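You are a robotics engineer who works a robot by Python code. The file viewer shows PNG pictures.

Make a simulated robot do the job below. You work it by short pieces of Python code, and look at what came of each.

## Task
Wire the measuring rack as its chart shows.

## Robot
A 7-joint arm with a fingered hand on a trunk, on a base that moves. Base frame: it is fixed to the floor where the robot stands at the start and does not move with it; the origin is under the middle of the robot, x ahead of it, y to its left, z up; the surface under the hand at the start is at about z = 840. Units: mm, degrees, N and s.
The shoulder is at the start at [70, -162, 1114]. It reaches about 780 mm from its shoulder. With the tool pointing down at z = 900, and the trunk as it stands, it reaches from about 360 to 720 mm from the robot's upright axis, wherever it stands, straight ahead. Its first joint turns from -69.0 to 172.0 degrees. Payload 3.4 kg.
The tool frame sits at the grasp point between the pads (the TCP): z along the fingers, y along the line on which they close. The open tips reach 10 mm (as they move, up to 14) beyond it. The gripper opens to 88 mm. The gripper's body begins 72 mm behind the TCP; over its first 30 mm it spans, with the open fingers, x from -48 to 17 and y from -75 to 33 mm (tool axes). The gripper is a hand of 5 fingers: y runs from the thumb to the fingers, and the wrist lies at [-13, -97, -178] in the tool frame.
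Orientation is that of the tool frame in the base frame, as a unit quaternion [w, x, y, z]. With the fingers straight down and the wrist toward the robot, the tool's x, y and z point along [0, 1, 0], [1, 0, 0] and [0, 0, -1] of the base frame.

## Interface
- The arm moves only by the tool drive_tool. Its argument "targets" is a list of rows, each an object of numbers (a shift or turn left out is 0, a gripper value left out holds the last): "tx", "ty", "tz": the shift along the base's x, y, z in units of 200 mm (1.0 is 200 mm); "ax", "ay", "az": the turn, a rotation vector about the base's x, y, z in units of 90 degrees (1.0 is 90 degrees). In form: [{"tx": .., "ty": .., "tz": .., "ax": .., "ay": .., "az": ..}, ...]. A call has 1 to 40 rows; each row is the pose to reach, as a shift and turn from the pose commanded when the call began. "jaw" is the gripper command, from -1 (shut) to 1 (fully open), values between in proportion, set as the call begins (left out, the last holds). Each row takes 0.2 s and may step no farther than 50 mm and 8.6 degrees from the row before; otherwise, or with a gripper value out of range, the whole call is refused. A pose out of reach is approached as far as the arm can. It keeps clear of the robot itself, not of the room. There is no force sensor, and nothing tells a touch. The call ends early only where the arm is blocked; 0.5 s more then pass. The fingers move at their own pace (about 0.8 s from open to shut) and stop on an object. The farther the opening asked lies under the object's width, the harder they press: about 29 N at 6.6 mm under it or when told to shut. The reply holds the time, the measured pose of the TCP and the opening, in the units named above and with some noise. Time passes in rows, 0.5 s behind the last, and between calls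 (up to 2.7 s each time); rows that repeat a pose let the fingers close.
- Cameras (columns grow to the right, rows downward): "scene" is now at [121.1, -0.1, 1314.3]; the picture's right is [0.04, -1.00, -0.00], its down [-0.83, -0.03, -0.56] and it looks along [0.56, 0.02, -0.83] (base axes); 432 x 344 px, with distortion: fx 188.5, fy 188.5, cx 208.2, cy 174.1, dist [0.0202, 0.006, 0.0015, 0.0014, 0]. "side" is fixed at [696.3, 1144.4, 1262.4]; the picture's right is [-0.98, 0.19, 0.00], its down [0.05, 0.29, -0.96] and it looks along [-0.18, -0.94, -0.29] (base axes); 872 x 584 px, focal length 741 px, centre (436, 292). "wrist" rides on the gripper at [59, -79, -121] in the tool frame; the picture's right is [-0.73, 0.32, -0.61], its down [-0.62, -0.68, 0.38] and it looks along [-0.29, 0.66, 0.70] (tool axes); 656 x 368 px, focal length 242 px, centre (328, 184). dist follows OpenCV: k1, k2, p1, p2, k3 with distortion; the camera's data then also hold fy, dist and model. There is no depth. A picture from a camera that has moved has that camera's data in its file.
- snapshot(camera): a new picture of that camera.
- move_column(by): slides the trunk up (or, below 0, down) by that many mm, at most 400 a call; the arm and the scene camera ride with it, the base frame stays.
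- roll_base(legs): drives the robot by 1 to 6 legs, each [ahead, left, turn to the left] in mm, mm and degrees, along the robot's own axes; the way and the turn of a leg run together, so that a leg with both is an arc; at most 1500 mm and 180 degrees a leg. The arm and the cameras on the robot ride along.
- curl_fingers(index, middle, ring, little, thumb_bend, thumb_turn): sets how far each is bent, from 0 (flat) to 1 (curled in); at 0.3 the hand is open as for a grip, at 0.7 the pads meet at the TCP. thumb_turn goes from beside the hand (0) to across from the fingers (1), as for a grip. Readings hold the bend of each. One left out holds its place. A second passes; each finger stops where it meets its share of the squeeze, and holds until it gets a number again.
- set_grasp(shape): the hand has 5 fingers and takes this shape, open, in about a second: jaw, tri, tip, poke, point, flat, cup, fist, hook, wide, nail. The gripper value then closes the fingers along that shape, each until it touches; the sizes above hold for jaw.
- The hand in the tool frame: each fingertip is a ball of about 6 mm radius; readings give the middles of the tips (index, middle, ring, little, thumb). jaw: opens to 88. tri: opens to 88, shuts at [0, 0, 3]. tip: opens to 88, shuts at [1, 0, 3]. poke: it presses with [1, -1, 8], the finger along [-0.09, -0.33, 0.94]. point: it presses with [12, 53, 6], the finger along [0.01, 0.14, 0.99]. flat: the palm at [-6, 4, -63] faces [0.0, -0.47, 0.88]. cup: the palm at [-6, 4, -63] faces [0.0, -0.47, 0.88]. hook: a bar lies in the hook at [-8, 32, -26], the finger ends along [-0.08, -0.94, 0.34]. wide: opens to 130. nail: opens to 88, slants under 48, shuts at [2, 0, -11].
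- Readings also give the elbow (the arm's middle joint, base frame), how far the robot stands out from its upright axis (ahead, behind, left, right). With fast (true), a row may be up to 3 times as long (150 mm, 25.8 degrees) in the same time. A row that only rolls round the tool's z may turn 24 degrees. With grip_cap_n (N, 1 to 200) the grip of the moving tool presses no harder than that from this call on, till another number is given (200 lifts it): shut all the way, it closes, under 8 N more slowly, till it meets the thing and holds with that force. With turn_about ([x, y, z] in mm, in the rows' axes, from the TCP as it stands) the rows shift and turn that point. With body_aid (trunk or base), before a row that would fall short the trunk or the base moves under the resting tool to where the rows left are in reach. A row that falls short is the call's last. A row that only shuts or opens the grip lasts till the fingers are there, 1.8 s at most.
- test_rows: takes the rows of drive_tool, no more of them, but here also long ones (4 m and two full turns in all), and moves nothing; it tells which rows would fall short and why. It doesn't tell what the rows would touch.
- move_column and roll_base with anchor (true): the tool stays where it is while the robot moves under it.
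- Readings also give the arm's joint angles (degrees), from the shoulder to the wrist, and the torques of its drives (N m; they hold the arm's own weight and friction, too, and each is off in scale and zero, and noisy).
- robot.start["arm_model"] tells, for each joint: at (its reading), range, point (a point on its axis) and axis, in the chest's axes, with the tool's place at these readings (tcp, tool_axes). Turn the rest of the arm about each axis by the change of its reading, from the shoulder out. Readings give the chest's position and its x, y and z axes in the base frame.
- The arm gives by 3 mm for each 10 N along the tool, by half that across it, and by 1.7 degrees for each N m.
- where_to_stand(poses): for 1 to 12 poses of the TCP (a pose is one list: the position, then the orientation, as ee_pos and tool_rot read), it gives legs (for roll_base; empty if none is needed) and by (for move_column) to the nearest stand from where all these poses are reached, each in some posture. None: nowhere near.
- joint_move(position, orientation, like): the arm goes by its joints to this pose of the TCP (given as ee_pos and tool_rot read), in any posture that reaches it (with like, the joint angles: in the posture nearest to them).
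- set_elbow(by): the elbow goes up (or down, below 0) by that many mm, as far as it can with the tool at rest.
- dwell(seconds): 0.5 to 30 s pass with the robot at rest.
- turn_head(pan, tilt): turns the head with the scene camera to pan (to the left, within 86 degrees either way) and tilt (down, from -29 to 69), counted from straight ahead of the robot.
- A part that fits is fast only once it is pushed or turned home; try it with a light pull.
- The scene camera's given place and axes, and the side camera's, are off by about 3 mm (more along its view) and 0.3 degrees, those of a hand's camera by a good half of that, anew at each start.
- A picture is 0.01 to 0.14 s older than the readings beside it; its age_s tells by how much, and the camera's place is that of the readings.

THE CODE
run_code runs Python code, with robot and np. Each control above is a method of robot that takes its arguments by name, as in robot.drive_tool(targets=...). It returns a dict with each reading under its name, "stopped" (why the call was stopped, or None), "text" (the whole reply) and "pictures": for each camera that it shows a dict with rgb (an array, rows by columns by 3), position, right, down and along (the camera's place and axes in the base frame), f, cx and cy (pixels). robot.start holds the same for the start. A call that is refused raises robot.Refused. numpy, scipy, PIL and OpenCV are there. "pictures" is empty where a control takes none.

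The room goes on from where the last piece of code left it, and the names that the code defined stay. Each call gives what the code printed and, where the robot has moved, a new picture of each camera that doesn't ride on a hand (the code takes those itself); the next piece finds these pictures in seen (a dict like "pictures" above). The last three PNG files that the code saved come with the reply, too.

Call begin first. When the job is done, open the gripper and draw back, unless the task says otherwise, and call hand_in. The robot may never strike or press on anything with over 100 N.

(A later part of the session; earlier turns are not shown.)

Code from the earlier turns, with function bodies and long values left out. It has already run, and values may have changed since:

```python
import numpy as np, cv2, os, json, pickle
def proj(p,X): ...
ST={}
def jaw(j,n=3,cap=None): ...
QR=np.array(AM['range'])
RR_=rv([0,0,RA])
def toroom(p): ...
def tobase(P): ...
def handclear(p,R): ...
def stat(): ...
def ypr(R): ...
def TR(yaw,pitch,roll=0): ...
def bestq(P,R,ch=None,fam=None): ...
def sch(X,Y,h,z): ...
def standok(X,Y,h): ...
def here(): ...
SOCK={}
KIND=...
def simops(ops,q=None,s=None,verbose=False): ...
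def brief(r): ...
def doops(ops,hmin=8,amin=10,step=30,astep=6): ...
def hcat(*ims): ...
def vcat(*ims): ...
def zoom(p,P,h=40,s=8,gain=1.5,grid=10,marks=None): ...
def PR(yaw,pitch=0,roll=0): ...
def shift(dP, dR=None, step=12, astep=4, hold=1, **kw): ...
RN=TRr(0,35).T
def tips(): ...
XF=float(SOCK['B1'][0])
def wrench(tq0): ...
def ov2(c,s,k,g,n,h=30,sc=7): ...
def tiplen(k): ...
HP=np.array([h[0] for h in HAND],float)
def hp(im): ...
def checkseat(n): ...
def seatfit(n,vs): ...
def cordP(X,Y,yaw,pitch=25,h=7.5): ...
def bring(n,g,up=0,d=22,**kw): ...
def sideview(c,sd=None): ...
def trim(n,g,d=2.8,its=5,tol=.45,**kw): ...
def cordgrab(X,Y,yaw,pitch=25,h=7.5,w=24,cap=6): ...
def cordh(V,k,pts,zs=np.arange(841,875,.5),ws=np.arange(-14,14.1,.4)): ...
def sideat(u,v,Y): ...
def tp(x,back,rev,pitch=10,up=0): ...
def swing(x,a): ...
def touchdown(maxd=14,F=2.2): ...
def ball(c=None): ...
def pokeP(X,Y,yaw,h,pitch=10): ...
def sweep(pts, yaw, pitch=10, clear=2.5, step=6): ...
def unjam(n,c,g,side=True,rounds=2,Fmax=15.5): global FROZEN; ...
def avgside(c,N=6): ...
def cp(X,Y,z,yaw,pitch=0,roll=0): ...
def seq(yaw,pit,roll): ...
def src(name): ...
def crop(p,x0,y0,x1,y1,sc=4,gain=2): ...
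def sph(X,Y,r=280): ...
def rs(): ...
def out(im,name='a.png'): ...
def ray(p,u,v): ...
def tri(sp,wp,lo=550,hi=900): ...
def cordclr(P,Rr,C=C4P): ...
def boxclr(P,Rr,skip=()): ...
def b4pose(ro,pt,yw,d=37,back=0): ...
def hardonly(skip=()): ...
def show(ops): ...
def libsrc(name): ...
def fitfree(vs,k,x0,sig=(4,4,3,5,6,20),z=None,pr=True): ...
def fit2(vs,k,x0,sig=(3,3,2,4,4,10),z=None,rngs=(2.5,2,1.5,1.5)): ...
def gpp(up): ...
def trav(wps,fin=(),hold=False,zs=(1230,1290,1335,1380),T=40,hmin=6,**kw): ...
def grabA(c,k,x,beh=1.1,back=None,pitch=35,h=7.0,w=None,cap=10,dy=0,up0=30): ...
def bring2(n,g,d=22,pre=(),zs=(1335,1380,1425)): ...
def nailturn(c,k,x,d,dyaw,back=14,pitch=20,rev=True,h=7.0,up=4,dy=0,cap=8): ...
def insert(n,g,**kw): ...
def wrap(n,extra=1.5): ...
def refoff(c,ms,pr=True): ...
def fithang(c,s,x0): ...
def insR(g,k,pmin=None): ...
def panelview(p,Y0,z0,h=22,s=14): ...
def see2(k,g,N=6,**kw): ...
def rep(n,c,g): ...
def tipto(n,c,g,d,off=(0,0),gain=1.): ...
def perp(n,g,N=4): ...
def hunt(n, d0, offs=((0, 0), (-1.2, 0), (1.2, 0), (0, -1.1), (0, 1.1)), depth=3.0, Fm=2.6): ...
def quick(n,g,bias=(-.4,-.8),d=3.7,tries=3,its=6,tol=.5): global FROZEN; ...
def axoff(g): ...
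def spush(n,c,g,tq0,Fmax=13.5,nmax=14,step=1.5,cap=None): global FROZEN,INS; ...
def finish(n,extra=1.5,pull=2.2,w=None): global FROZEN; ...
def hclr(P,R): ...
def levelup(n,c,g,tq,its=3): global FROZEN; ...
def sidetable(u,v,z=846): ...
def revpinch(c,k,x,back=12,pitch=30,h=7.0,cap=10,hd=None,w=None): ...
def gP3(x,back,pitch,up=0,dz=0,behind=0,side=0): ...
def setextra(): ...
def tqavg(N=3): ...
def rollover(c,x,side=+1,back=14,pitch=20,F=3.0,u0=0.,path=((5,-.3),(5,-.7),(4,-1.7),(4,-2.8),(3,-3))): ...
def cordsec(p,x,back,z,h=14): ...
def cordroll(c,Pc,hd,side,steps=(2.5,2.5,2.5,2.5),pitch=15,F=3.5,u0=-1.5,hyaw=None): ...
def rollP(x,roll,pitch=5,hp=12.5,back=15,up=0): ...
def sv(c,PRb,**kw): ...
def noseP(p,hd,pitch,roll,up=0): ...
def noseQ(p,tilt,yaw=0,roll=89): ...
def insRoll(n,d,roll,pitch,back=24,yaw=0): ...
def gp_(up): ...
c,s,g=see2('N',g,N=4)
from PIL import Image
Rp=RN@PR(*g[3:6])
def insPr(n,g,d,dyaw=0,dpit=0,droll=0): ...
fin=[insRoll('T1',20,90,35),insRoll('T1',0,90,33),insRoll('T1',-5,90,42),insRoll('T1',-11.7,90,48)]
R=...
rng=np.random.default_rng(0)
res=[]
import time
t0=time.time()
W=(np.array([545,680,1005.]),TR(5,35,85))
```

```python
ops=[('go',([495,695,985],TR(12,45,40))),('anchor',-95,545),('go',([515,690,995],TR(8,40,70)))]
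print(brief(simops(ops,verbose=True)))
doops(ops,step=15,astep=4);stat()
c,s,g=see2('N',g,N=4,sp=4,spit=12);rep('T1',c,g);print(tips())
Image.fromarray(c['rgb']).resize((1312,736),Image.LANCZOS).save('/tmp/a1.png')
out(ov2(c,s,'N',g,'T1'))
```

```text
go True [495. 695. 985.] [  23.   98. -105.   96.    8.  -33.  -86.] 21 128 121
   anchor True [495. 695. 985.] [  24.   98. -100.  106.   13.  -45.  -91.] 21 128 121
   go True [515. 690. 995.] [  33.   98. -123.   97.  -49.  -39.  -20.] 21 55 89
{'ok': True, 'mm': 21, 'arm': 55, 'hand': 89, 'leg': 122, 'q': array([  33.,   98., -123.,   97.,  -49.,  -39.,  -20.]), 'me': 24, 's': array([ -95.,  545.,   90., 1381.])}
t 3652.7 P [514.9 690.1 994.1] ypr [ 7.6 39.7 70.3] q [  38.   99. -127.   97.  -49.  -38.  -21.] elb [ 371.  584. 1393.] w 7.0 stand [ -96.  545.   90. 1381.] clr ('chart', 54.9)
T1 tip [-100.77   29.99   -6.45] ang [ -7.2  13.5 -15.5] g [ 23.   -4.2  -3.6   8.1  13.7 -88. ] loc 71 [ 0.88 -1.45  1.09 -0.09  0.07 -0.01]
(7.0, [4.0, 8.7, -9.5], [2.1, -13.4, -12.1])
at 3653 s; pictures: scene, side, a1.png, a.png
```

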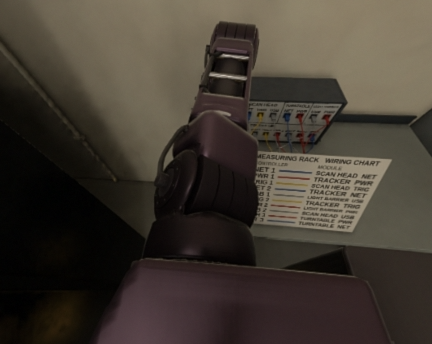

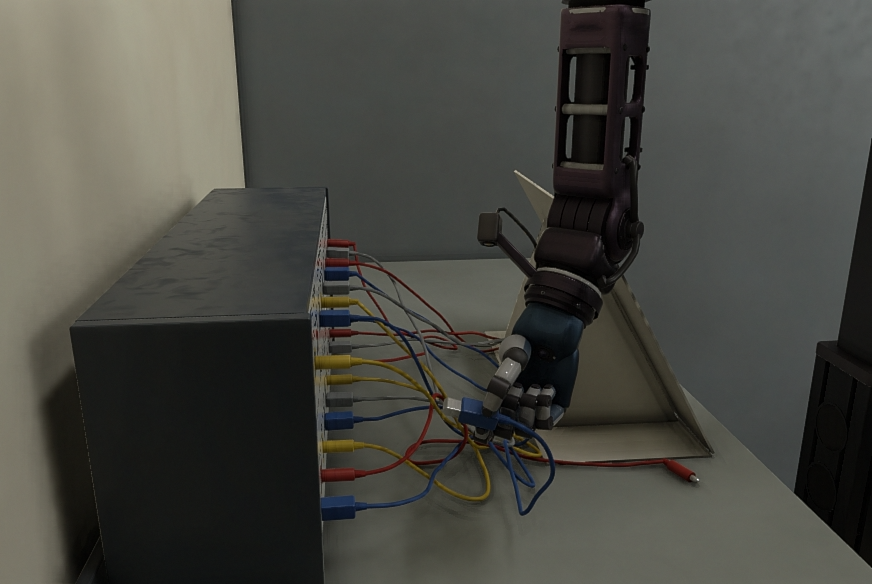

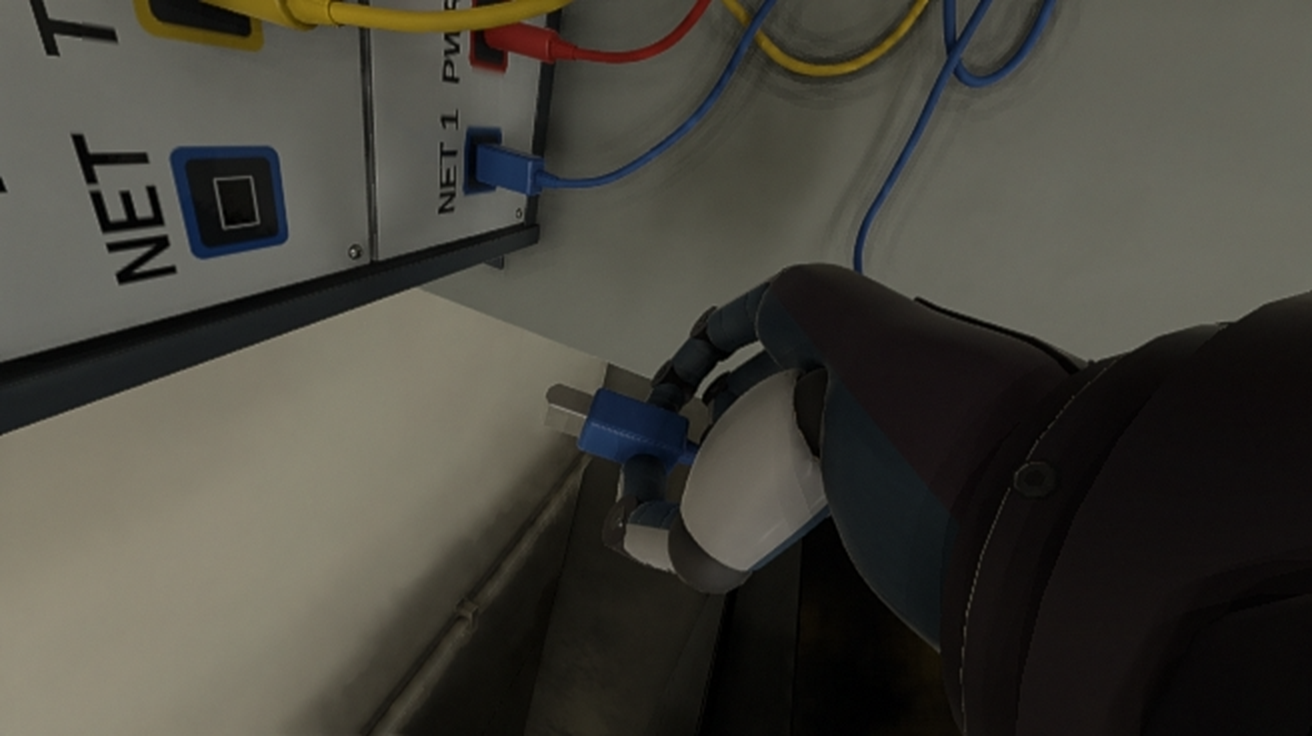

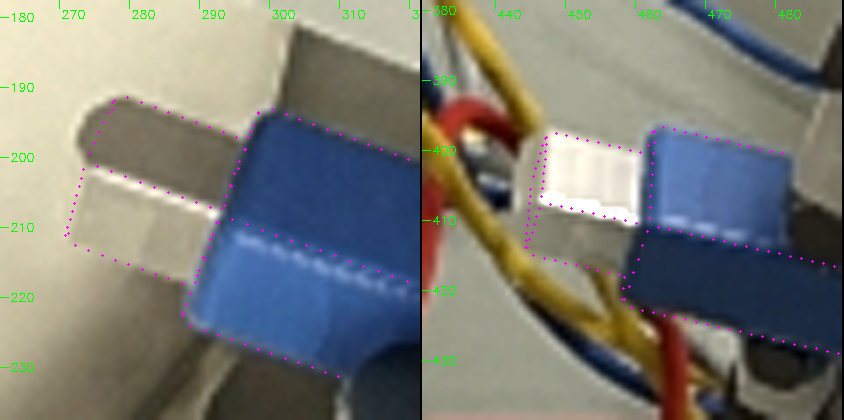

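```python
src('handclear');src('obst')
for dy in (0,-4,-8,-12,-16):
  for dp in (0,4):
    print('dyaw',dy,'dpit',dp,end=': ')
    for d in (4,0,-4,-8,-11.7):
        P,R=insPr('T1',g,d,dy,dp);H=toroom(HP@R.T+tobase(P))
        print(d,hclr(P,R)[0],'camgap',round(XF-H[0,0]-21,1),end=' | ')
    print(H[0].round(0))
```

```text
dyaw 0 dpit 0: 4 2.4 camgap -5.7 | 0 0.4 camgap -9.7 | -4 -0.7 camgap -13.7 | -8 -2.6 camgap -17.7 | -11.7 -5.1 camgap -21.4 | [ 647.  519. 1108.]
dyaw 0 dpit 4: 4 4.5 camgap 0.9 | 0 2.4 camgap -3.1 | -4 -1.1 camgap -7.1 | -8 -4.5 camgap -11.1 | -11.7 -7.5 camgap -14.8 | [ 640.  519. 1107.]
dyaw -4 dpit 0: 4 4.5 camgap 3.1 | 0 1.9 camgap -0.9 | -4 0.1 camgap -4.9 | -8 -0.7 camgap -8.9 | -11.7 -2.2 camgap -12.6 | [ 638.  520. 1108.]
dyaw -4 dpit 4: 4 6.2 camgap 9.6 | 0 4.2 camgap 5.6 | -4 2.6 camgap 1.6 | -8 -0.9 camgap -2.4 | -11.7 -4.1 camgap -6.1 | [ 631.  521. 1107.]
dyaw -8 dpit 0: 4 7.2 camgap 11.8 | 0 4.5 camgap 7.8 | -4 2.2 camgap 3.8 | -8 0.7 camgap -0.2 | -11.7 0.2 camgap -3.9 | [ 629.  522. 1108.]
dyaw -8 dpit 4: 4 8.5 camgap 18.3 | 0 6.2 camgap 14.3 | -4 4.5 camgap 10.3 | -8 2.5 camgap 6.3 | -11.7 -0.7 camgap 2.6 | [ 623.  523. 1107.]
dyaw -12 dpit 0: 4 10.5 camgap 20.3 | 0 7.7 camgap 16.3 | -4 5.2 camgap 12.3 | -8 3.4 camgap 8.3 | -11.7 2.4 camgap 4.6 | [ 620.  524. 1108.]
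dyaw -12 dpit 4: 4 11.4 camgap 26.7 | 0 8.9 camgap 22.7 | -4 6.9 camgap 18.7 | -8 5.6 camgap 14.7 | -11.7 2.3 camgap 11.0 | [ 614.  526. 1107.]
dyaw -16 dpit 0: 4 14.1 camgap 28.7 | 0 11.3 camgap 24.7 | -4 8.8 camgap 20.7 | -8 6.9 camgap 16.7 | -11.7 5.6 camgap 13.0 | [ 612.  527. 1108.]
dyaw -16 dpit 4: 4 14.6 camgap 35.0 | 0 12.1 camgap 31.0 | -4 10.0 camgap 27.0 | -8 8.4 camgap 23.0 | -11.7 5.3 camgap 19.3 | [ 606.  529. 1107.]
at 3653 s; pictures: none, as the robot has not moved
```

```python
def plugat(g,tip,dyaw=0,dpit=0,droll=0,k='N'):
    Rp=RN@PR(*g[3:6]);R=PR(dyaw,dpit,droll)@Rp.T;t=g[:3]+Rp[:,0]*tiplen(k);return np.array(tip,float)-R@t,RR_@R
A=plugat(g,[XF-40,700,1035],-12,2);B=plugat(g,[XF+7,700,1035],-12,2);C=plugat(g,[XF+7,675,1035],-12,2)
ops=[('anchor',-25,484),('go',A)]
r=simops(ops+[('go',B,C)],verbose=True);print(brief(r))
for P,R in (A,B,C): print(P.round(0),hclr(P,R),{k:round(v) for k,v in handclear(tobase(P),R).items()},toroom(HP@R.T+tobase(P))[0].round(0))
tqA=np.array(ST['joint torques'])
doops(ops,step=15,astep=4);stat()
c,s,g=see2('N',g,N=4,sp=3,spit=8);rep('T1',c,g);print(tips())
Image.fromarray(c['rgb']).resize((1312,736),Image.LANCZOS).save('/tmp/a1.png')
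out(ov2(c,s,'N',g,'T1'))
```

```text
anchor True [515. 691. 998.] [  38.   98. -117.  112.  -25.  -45.  -48.] 24 56 90
   go True [ 575.  718. 1032.] [  48.  102. -122.   98.  -58.  -33.   -6.] 24 56 66
   go True [ 622.  693. 1032.] [  48.  101. -127.   86.  -76.  -32.   16.] 20 56 24
{'ok': True, 'mm': 20, 'arm': 56, 'hand': 24, 'leg': 94, 'q': array([  48.,  101., -127.,   86.,  -76.,  -32.,   16.]), 'me': 20, 's': array([ -25.,  484.,   90., 1381.])}
[ 575.  718. 1032.] (69.4, [601.0, 583.0, 1006.0]) {'chart': 136, 'rack': 66, 'table': 157, 'back': 258, 'right': 998} [ 566.  580. 1128.]
[ 622.  718. 1032.] (41.6, [601.0, 583.0, 1006.0]) {'chart': 173, 'rack': 27, 'table': 157, 'back': 211, 'right': 998} [ 613.  580. 1128.]
[ 622.  693. 1032.] (25.4, [601.0, 583.0, 1006.0]) {'chart': 160, 'rack': 24, 'table': 157, 'back': 211, 'right': 974} [ 613.  555. 1128.]
t 3657.3 P [ 577.6  717.5 1031.6] ypr [-67.5 -34.1  82.9] q [  45.  102. -120.   98.  -58.  -33.   -6.] elb [ 439.  515. 1400.] w 7.0 stand [ -26.  484.   90. 1380.] clr ('chart', 100.0)
T1 tip [-38.9   52.79  19.79] ang [-13.3   2.8  -1.2] g [ 23.3  -4.5  -4.1   9.   15.3 -89.3] loc 77 [ 0.48 -1.01 -0.38 -0.04  0.06  0.08]
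(7.0, [4.0, 8.7, -9.5], [2.1, -13.4, -12.1])
at 3658 s; pictures: scene, side, a1.png, a.png
```

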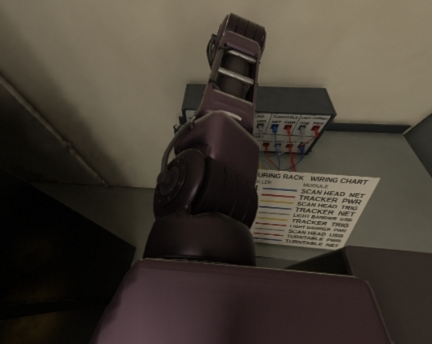

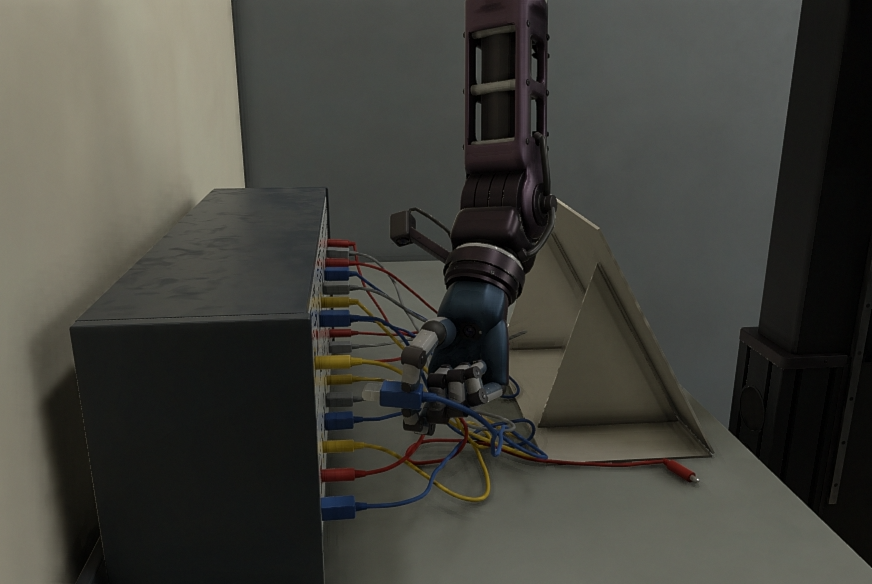

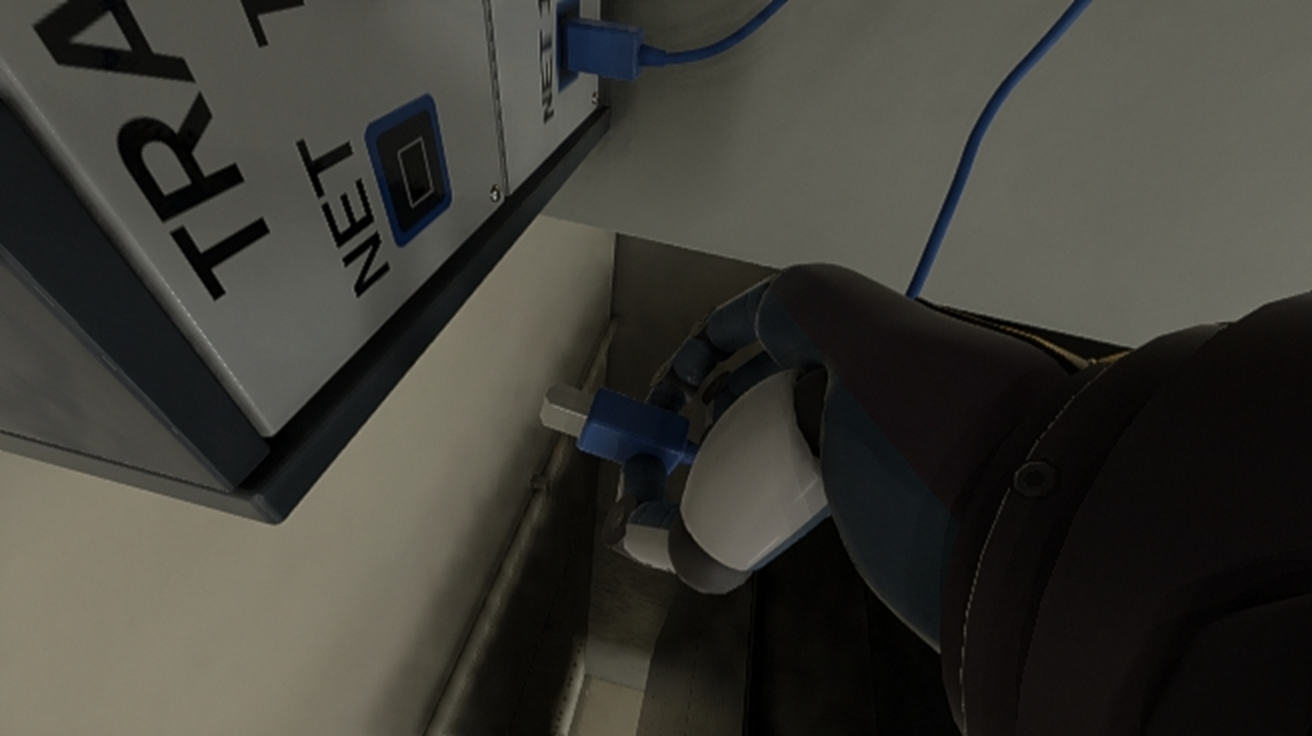

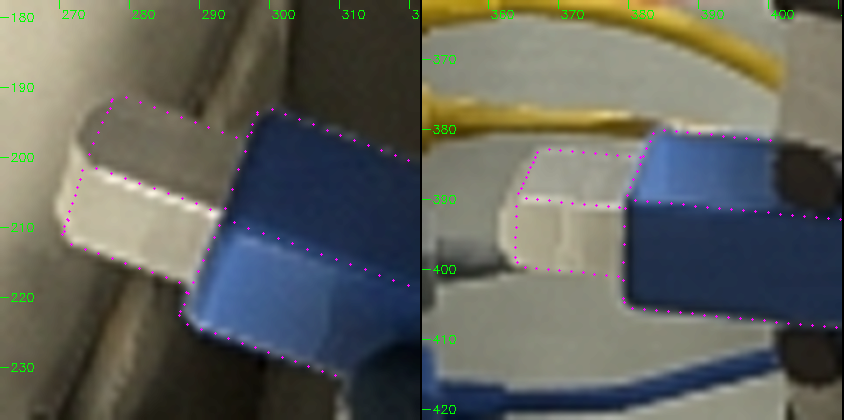

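```python
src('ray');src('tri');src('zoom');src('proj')
out(hcat(zoom(c,[XF,683,1090],25,8,gain=2),zoom(s,[XF,683,1090],25,8,gain=2)))
for P in([XF,683,1090],[XF+3,683,1090],[XF,680,1090]): print(proj(c,np.array(P)),proj(s,np.array(P)))
```

```text
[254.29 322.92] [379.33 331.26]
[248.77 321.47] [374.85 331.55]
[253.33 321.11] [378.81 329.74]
at 3658 s; pictures: a.png
```

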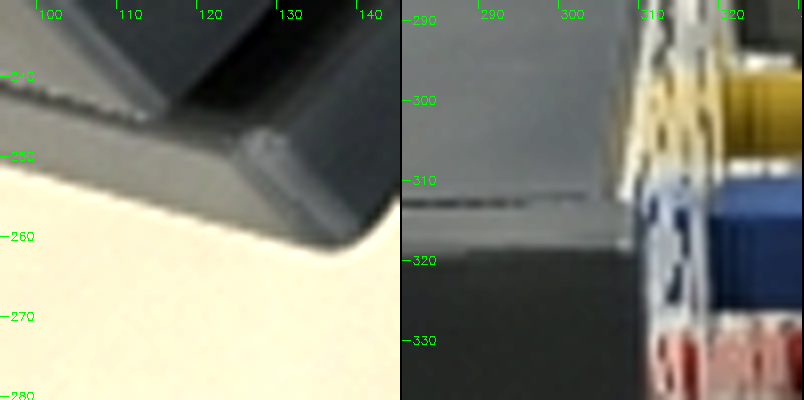

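```python
def rr(p,u,v):
    d=np.array(p['along'])+np.array(p['right'])*(u-p['cx'])/p['f']+np.array(p['down'])*(v-p['cy'])/p['f'];return np.array(p['position']),d/np.linalg.norm(d)
def tri2(*rays):
    A=sum(np.eye(3)-np.outer(d,d) for o,d in rays);b=sum((np.eye(3)-np.outer(d,d))@o for o,d in rays);x=np.linalg.solve(A,b)
    return x,[round(float(np.linalg.norm(np.cross(x-o,d))),1) for o,d in rays]
print(c.keys());print(c['position'],s['position'])
x,e=tri2(rr(c,139.5,261),rr(s,309.5,319));print(x,toroom(x),e)
x,e=tri2(rr(c,128,248),rr(s,309,311.5));print(x,toroom(x),e)
```

```text
dict_keys(['position', 'right', 'down', 'along', 'f', 'cx', 'cy', 'age_s', 'rgb', 'st', 'dx', 'n', 'P', 'R', 'balls', 'fl'])
[ 608.66  543.83 1120.4 ] [ 697.32 1146.56 1261.35]
[ 691.14  642.26 1087.69] [ 643.45  690.03 1087.69] [0.1, 0.1]
[ 690.45  630.83 1088.6 ] [ 643.58  678.58 1088.6 ] [1.0, 1.0]
at 3658 s; pictures: none, as the robot has not moved
```

```python
shift([0,7,0]);shift([44,0,0],step=12)
FROZEN=True
try:
    c,s,g=see2('N',g,N=3);rep('T1',c,g);tq=np.array(ST['joint torques'])
    ims=[ov2(c,s,'N',g,'T1',sc=5)]
    for i in range(4):
        shift([0,-3.5 if i<2 else -2.5,0],step=2);c,s,g=see2('N',g,N=3,spit=10,sp=4,rngs=(4,3,2,1.5));rep('T1',c,g);print(wrench(tq).round(1),tips())
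    ims.append(ov2(c,s,'N',g,'T1',sc=5))
finally: FROZEN=False
out(vcat(*ims))
```

```text
T1 tip [ 5.66 59.05 20.15] ang [-13.3   3.1  -1.3] g [ 23.4  -5.5  -5.7   9.3  15.4 -89.5] loc 0 [ 0.48 -1.01 -0.38 -0.04  0.06  0.08]
T1 tip [ 5.26 56.24 20.21] ang [-13.2   3.3  -1.8] g [ 23.4  -5.2  -5.    9.4  15.4 -90. ] loc 0 [ 0.48 -1.01 -0.38 -0.04  0.06  0.08]
[ 0.5  0.1 -0.6] (7.0, [4.0, 8.7, -9.5], [2.1, -13.4, -12.1])
T1 tip [ 4.7  51.16 20.07] ang [-13.6   3.4  -1.7] g [ 23.6  -5.3  -5.    9.5  15.7 -89.9] loc 0 [ 0.48 -1.01 -0.38 -0.04  0.06  0.08]
[-0.1  0.  -0.2] (7.0, [4.0, 8.7, -9.5], [2.1, -13.4, -12.1])
T1 tip [ 4.69 50.56 20.41] ang [-13.2   3.2  -1.5] g [ 23.4  -5.2  -5.    9.3  15.2 -89.7] loc 0 [ 0.48 -1.01 -0.38 -0.04  0.06  0.08]
[-0.3 -0.3 -0.2] (7.0, [4.0, 8.7, -9.5], [2.1, -13.4, -12.1])
T1 tip [ 4.73 50.48 20.27] ang [-10.1   3.1  -1.8] g [ 23.   -5.2  -3.6   9.3  12.3 -89.8] loc 0 [ 0.48 -1.01 -0.38 -0.04  0.06  0.08]
[-0.5 -1.2  0.2] (6.9, [4.0, 8.7, -9.5], [0.7, -12.7, -12.1])
at 3665 s; pictures: scene, side, a.png
```

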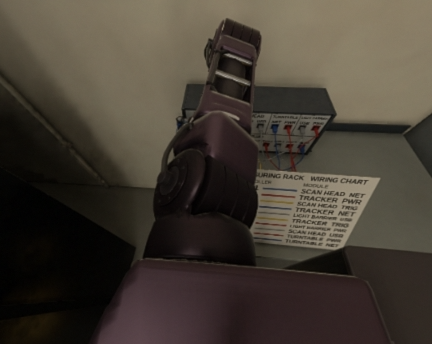

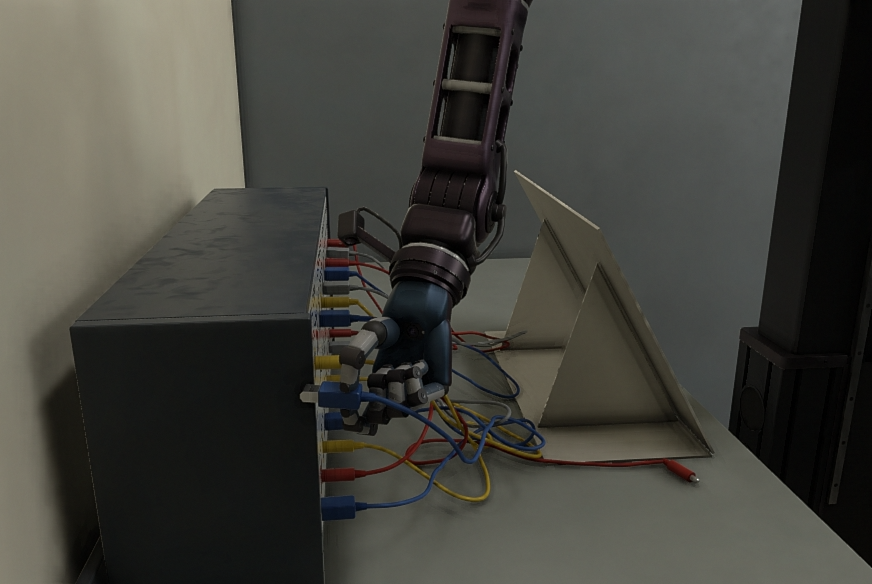

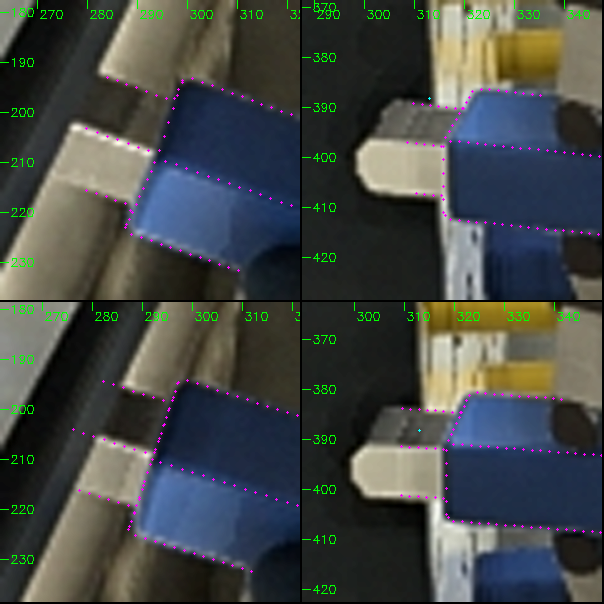

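```python
FROZEN=True
try:
    for i in range(5):
        shift([0,-2.3,0],step=2);g0=g.copy()
        c,s,g=see2('N',g,N=3,spit=10,sp=4,rngs=(4,3,2,1.5));rep('T1',c,g);F=wrench(tq);print(F.round(1),tips(),axoff(g))
        if abs(F[1])>4 or tips()[0]<5.5 or g[4]<-5: break
finally: FROZEN=False
out(ov2(c,s,'N',g,'T1',h=36,sc=6))
```

```text
T1 tip [ 5.88 50.05 19.01] ang [-5.8  3.7 -2.4] g [ 23.6  -6.1  -2.   10.1   8.1 -90.2] loc 0 [ 0.48 -1.01 -0.38 -0.04  0.06  0.08]
[-0.5 -1.4 -0.2] (6.9, [4.0, 8.7, -9.5], [0.7, -12.7, -12.1]) -1.5
T1 tip [ 5.63 50.47 19.03] ang [-1.6  2.4 -2.7] g [ 21.9  -5.6  -1.    8.9   3.8 -90.2] loc 0 [ 0.48 -1.01 -0.38 -0.04  0.06  0.08]
[-0.1 -2.1 -0.1] (6.9, [4.0, 8.7, -9.5], [1.0, -12.0, -12.0]) -1.5
T1 tip [ 5.89 52.44 20.  ] ang [ 1.7  2.8 -2.2] g [ 20.2  -4.5   1.7   9.6   0.5 -89.6] loc 0 [ 0.48 -1.01 -0.38 -0.04  0.06  0.08]
[-0.5 -2.9  0.8] (6.7, [4.0, 9.4, -8.5], [1.0, -12.0, -12.0]) -0.1
T1 tip [ 5.59 52.2  19.56] ang [ 6.2  2.9 -3.3] g [ 21.   -5.6   3.    9.8  -3.9 -90.5] loc 0 [ 0.48 -1.01 -0.38 -0.04  0.06  0.08]
[ 0.1 -3.  -0.1] (6.4, [4.0, 9.4, -8.5], [1.3, -11.8, -10.8]) -1.4
T1 tip [ 5.03 52.84 17.33] ang [ 9.9 -2.1 -1.3] g [ 18.1  -3.9   4.7   4.9  -7.9 -89. ] loc 0 [ 0.48 -1.01 -0.38 -0.04  0.06  0.08]
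[ 0.3 -2.   0.3] (6.4, [2.6, 8.8, -8.8], [0.4, -13.3, -10.9]) -0.5
at 3673 s; pictures: scene, side, a.png
```

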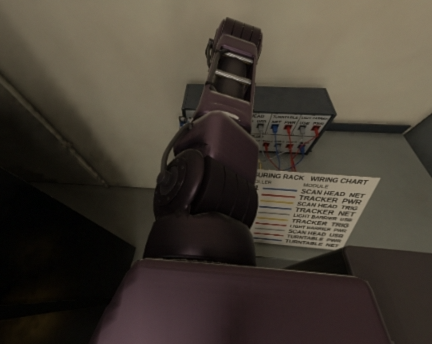

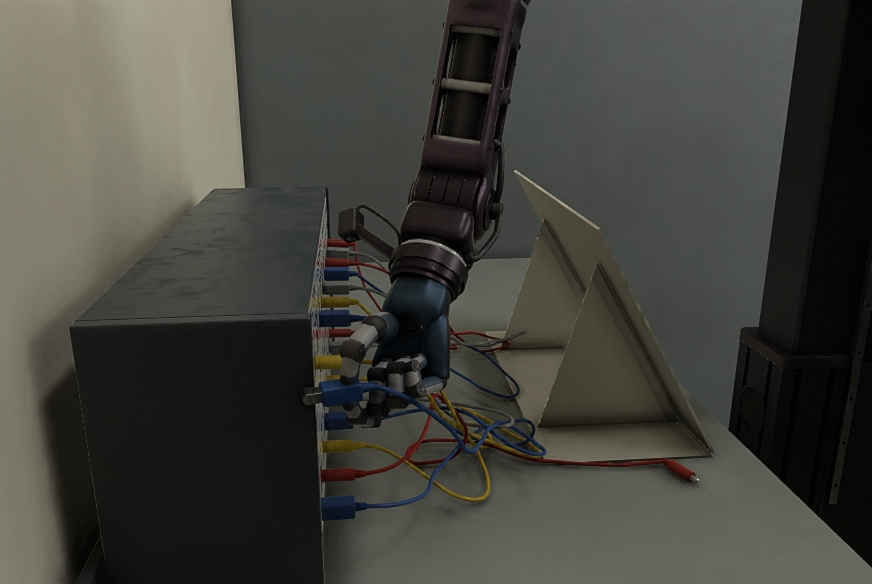

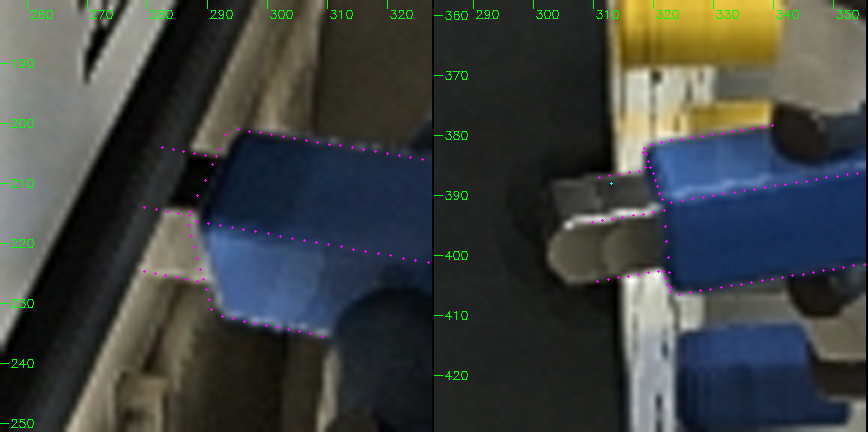

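```python
shift([0,6,0],step=3);shift([-38,0,0],step=10)
c,s,g=see2('N',g,N=5,spit=10,sp=4,rngs=(4,3,2,1.5,1.5));rep('T1',c,g);print(tips(),axoff(g))
out(ov2(c,s,'N',g,'T1',h=36,sc=6))
for d in (20,4,0,-4,-8,-11.7):
    P,R=insPr('T1',g,d);H=toroom(HP@R.T+tobase(P));print(d,hclr(P,R)[0],'camgap',round(XF-H[0,0]-21,1),{k:round(v) for k,v in handclear(tobase(P),R).items()})
ops=[('go',plugat(g,[XF-30,670,1025]),insPr('T1',g,20))]
print(brief(simops(ops+[('go',insPr('T1',g,-12))],verbose=True)))
```

```text
T1 tip [-34.41  55.27  16.09] ang [ 4.8 -3.1 -0.8] g [ 19.2  -2.9   3.    3.7  -2.9 -88.3] loc 83 [ 0.47 -1.44 -0.3  -0.11  0.02  0.11]
(6.5, [2.6, 8.8, -8.8], [0.4, -13.3, -10.9]) -0.6
20 25.8 camgap 55.1 {'chart': 113, 'rack': 54, 'table': 136, 'back': 244, 'right': 935}
4 12.0 camgap 39.1 {'chart': 127, 'rack': 39, 'table': 136, 'back': 230, 'right': 935}
0 9.0 camgap 35.1 {'chart': 131, 'rack': 35, 'table': 136, 'back': 226, 'right': 935}
-4 6.3 camgap 31.1 {'chart': 135, 'rack': 31, 'table': 136, 'back': 222, 'right': 935}
-8 4.1 camgap 27.1 {'chart': 138, 'rack': 27, 'table': 136, 'back': 219, 'right': 935}
-11.7 2.7 camgap 23.4 {'chart': 142, 'rack': 23, 'table': 136, 'back': 215, 'right': 935}
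   go True [ 596.  655. 1012.] [  42.   98. -131.   93.  -61.  -47.    5.] 16 74 26
   go True [ 627.  655. 1012.] [  41.   96. -132.   85.  -66.  -45.   14.] 15 74 3
{'ok': True, 'mm': 15, 'arm': 74, 'hand': 3, 'leg': 999, 'q': array([  41.,   96., -132.,   85.,  -66.,  -45.,   14.]), 'me': 15, 's': array([ -26.,  485.,   90., 1376.])}
at 3676 s; pictures: scene, side, a.png
```

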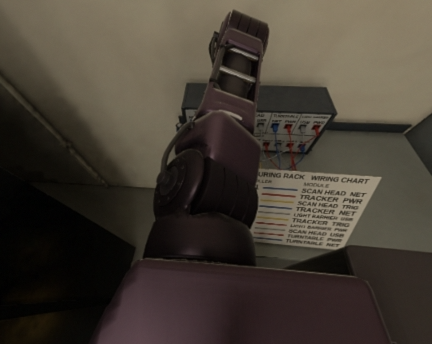

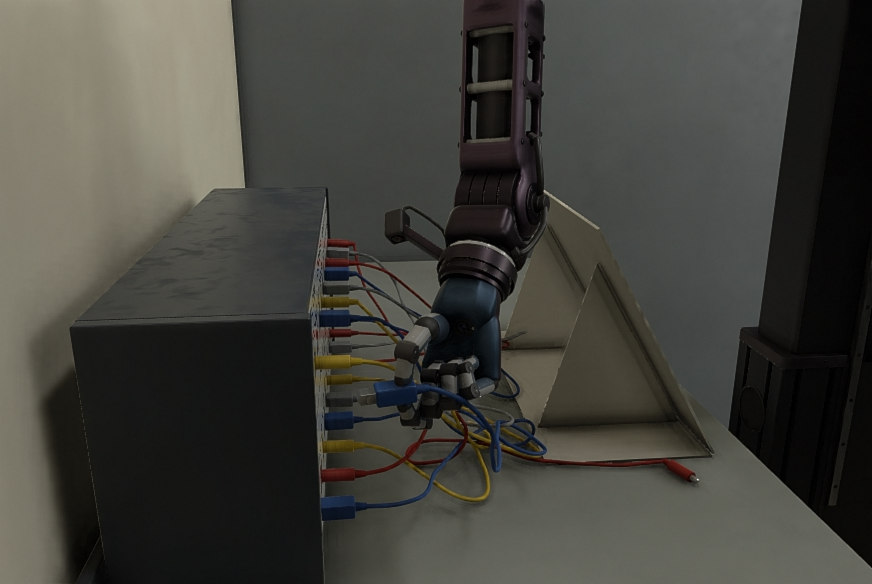

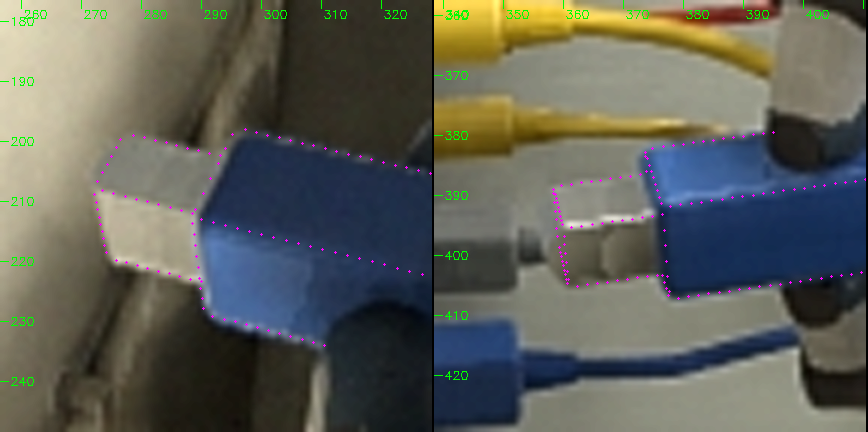

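```python
doops(ops,step=12,astep=4,hmin=5);stat()
c,s,g=see2('N',g,N=5);rep('T1',c,g)
sv(c,insPr('T1',g,12),step=6)
c,s,g=see2('N',g,N=5);rep('T1',c,g);print(tips())
Image.fromarray(c['rgb']).resize((1312,736),Image.LANCZOS).save('/tmp/a1.png')
out(ov2(c,s,'N',g,'T1',h=40,sc=6))
```

```text
t 3677.6 P [ 596.2  653.4 1014.9] ypr [-74.8 -36.8  85.9] q [  39.   97. -129.   93.  -61.  -49.    6.] elb [ 443.  529. 1383.] w 6.5 stand [ -25.  485.   90. 1381.] clr ('chart', 73.9)
T1 tip [-19.48  -2.64   0.39] ang [-1.9 -1.   0.1] g [ 19.5  -2.8   2.9   3.   -1.  -88.5] loc 195 [ 0.63 -0.51  0.05  0.    0.08  0.07]
T1 tip [-11.79  -0.16  -0.29] ang [-0.9  0.1 -0. ] g [ 19.6  -2.8   2.7   3.1  -0.2 -88.4] loc 183 [ 0.36 -0.91 -0.36 -0.    0.16  0.15]
(6.5, [2.6, 8.8, -8.8], [2.4, -12.8, -9.6])
at 3679 s; pictures: scene, side, a1.png, a.png
```

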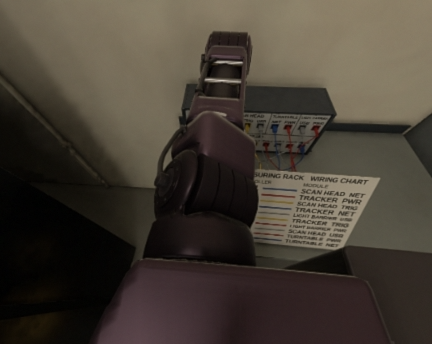

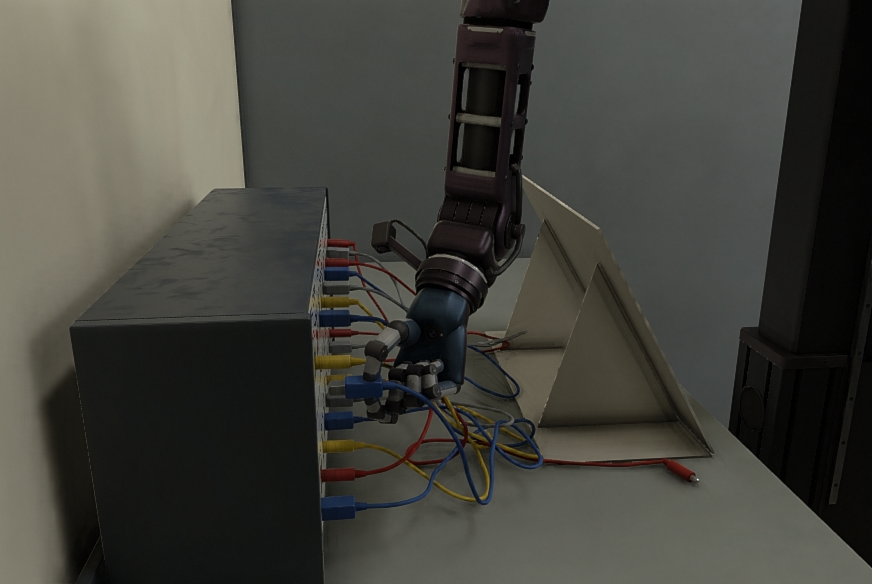

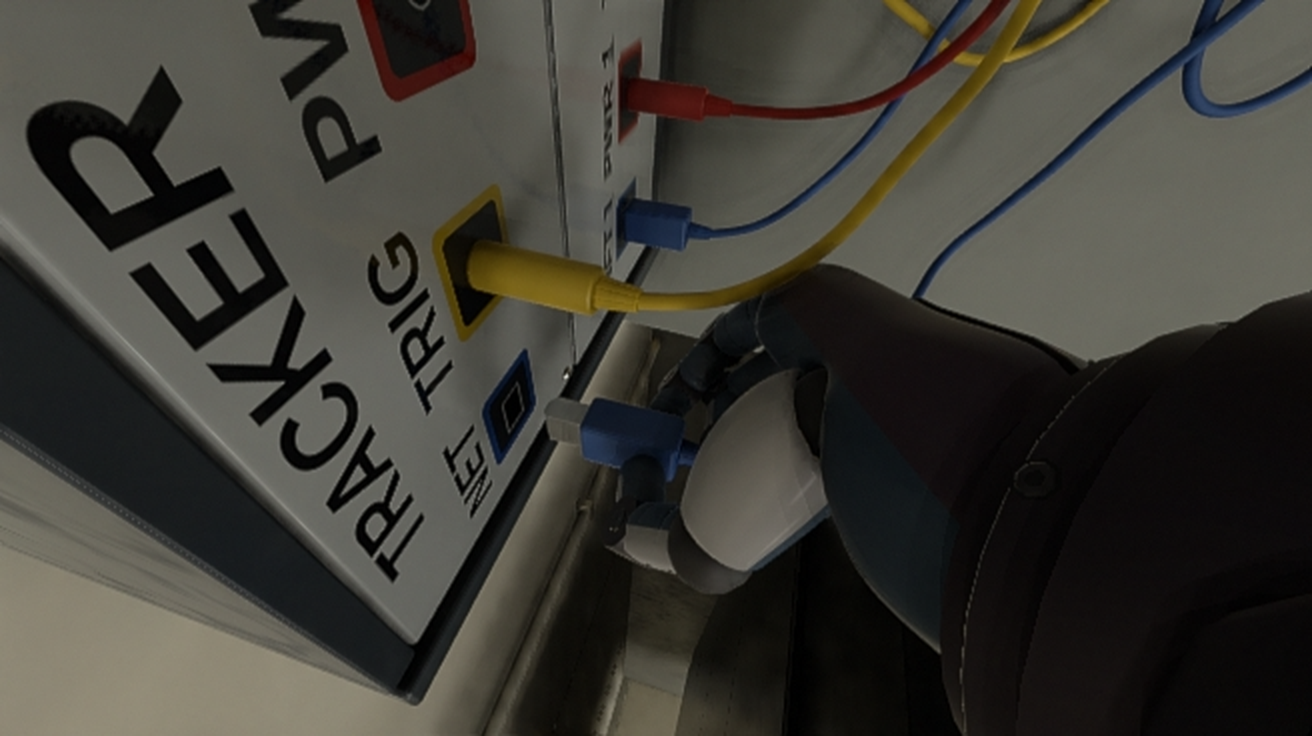

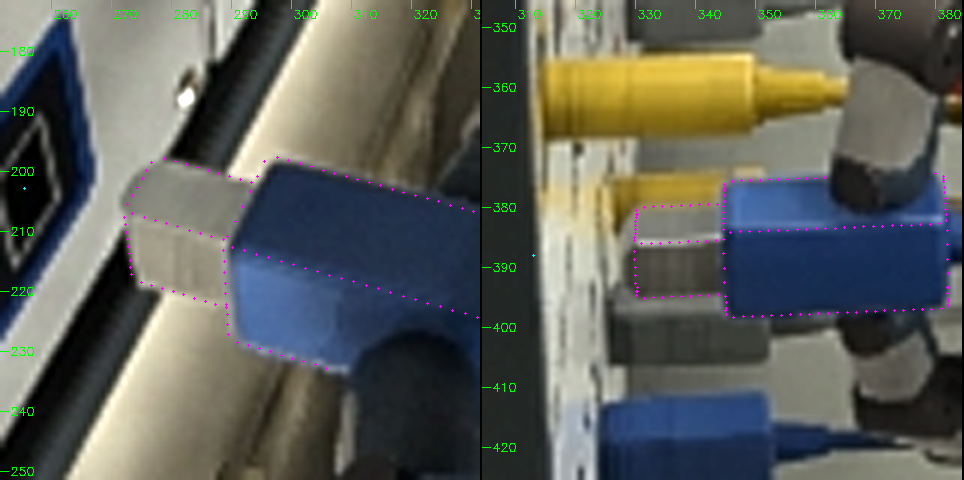

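```python
n='T1'
tipto(n,c,g,6)
c,s,g,res,tq=quick(n,g,bias=(0,0),d=4.0,tries=1,tol=.45);print(res)
out(ov2(c,s,'N',g,'T1',h=40,sc=6))
```

```text
tip [-5.5 -0.3 -0.3] ang [-0.6  0.2] loc 173 w 6.5
  tip [-4.3  0.1  0.2] ang [-0.1  0.5] loc 171 w 6.5
 try [-1.6 -1.4 -1.3] [ 0.1 -0.2  0.4]
 try [ 1.2  0.2 -0.8] [ 0.1 -0.1  0.4]
in
at 3684 s; pictures: scene, side, a.png
```

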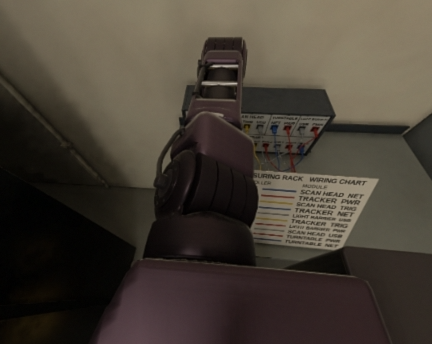

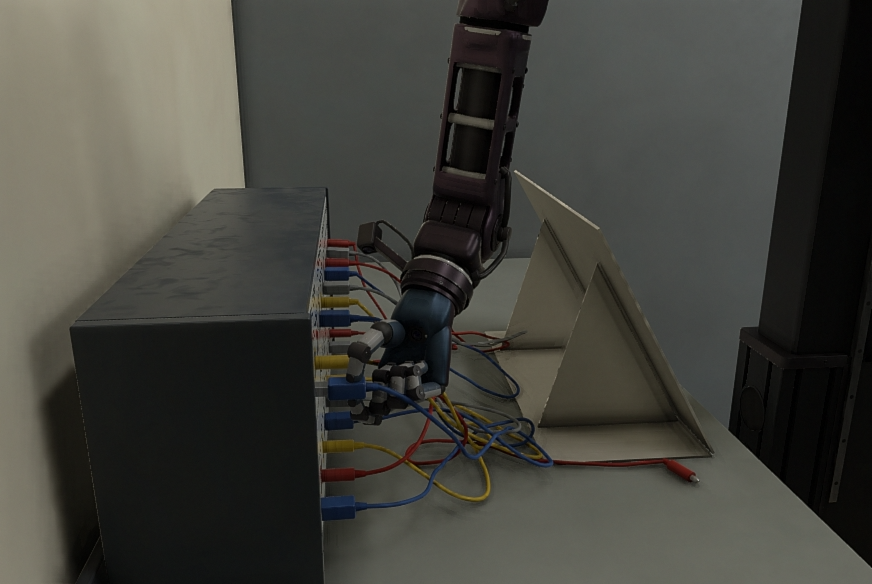

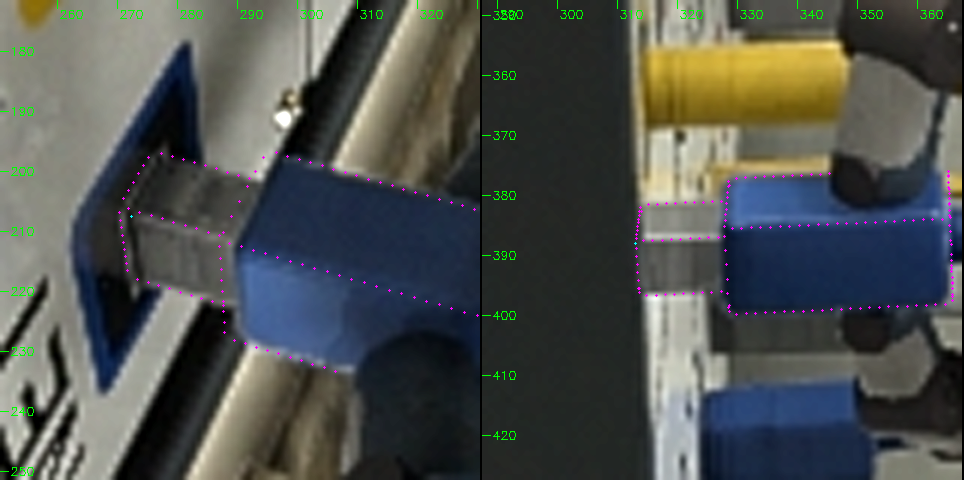

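```python
c,s,g,res=spush(n,c,g,tq,Fmax=5,nmax=7)
rep(n,c,g);print(tips())
out(ov2(c,s,'N',g,'T1',h=40,sc=6))
```

```text
2.3(1,0,-1 w6.7 o-0.4) 3.4(3,1,-0 w6.7 o0.4) 3.9(4,-1,0 w6.8 o0.1) 4.7(5,-1,0 w7.2 o-0.2) 6.6(4,-1,1 w7.2 o0.1) 7.2(6,-0,-0 w7.2 o-0.4)
force
T1 tip [7.23 0.63 0.45] ang [-1.   1.5  0.7] g [ 20.9  -3.9   2.    4.6  -0.2 -87.6] loc 0 [-0.75 -0.65 -0.52 -0.09  0.06  0.08]
(7.2, [2.9, 9.7, -10.4], [1.3, -12.6, -10.9])
at 3691 s; pictures: scene, side, a.png
```

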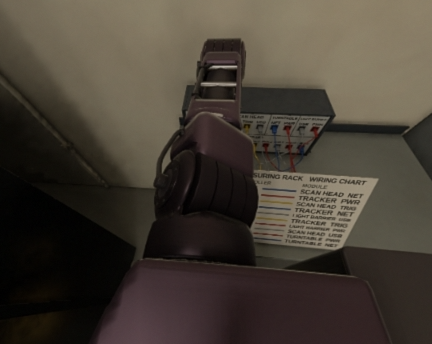

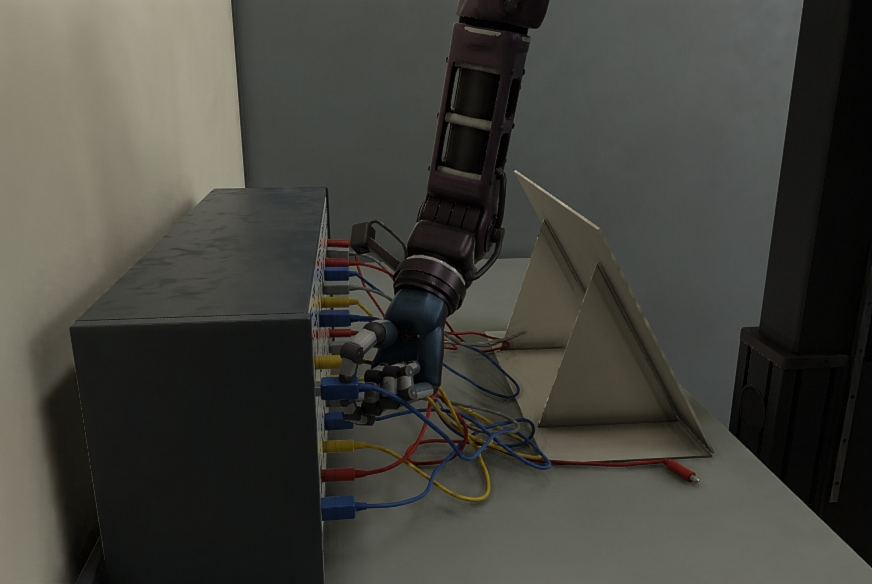

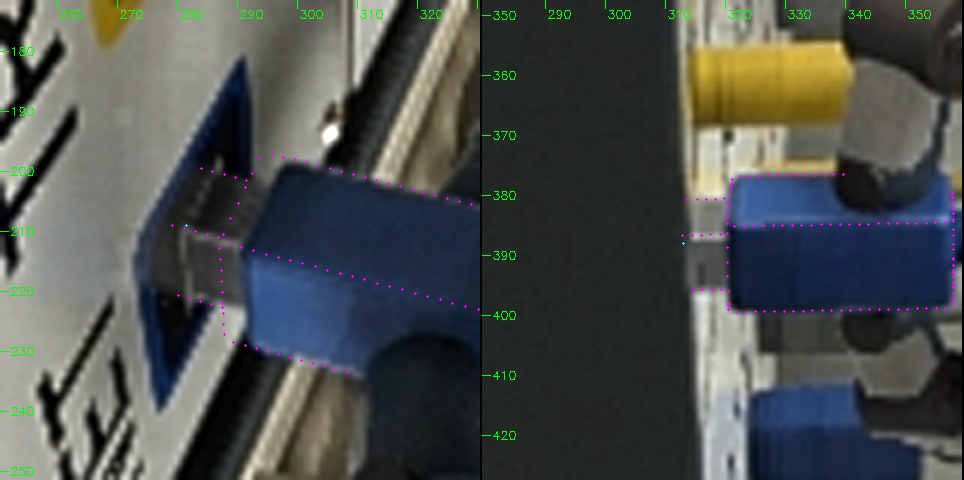

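```python
jaw(-1,2,cap=17)
c,s,g,res=spush(n,c,g,tq,Fmax=16,nmax=10)
rep(n,c,g);print(tips())
out(ov2(c,s,'N',g,'T1',h=40,sc=6))
```

```text
7.7(6,0,-0 w6.6 o-0.5) 7.7(8,-0,-0 w6.6 o-0.2) 7.8(11,-0,-1 w6.5 o0.3) 8.1(13,-1,-1 w6.6 o0.3) 8.4(14,0,-1 w6.6 o-0.3) 8.5(14,-1,-0 w6.6 o-0.3) 12.0(14,-1,-1 w6.7 o-0.9) 9.2(14,-1,1 w6.8 o0.2) 9.1(17,1,-0 w7.2 o0.0)
force
T1 tip [ 9.15 -0.97 -0.28] ang [-3.   3.   0.3] g [ 15.9  -3.9  -1.5   6.1   1.7 -88. ] loc 0 [-0.75 -0.65 -0.52 -0.09  0.06  0.08]
(7.2, [2.8, 8.1, -10.5], [-1.3, -12.2, -12.3])
at 3701 s; pictures: scene, side, a.png
```

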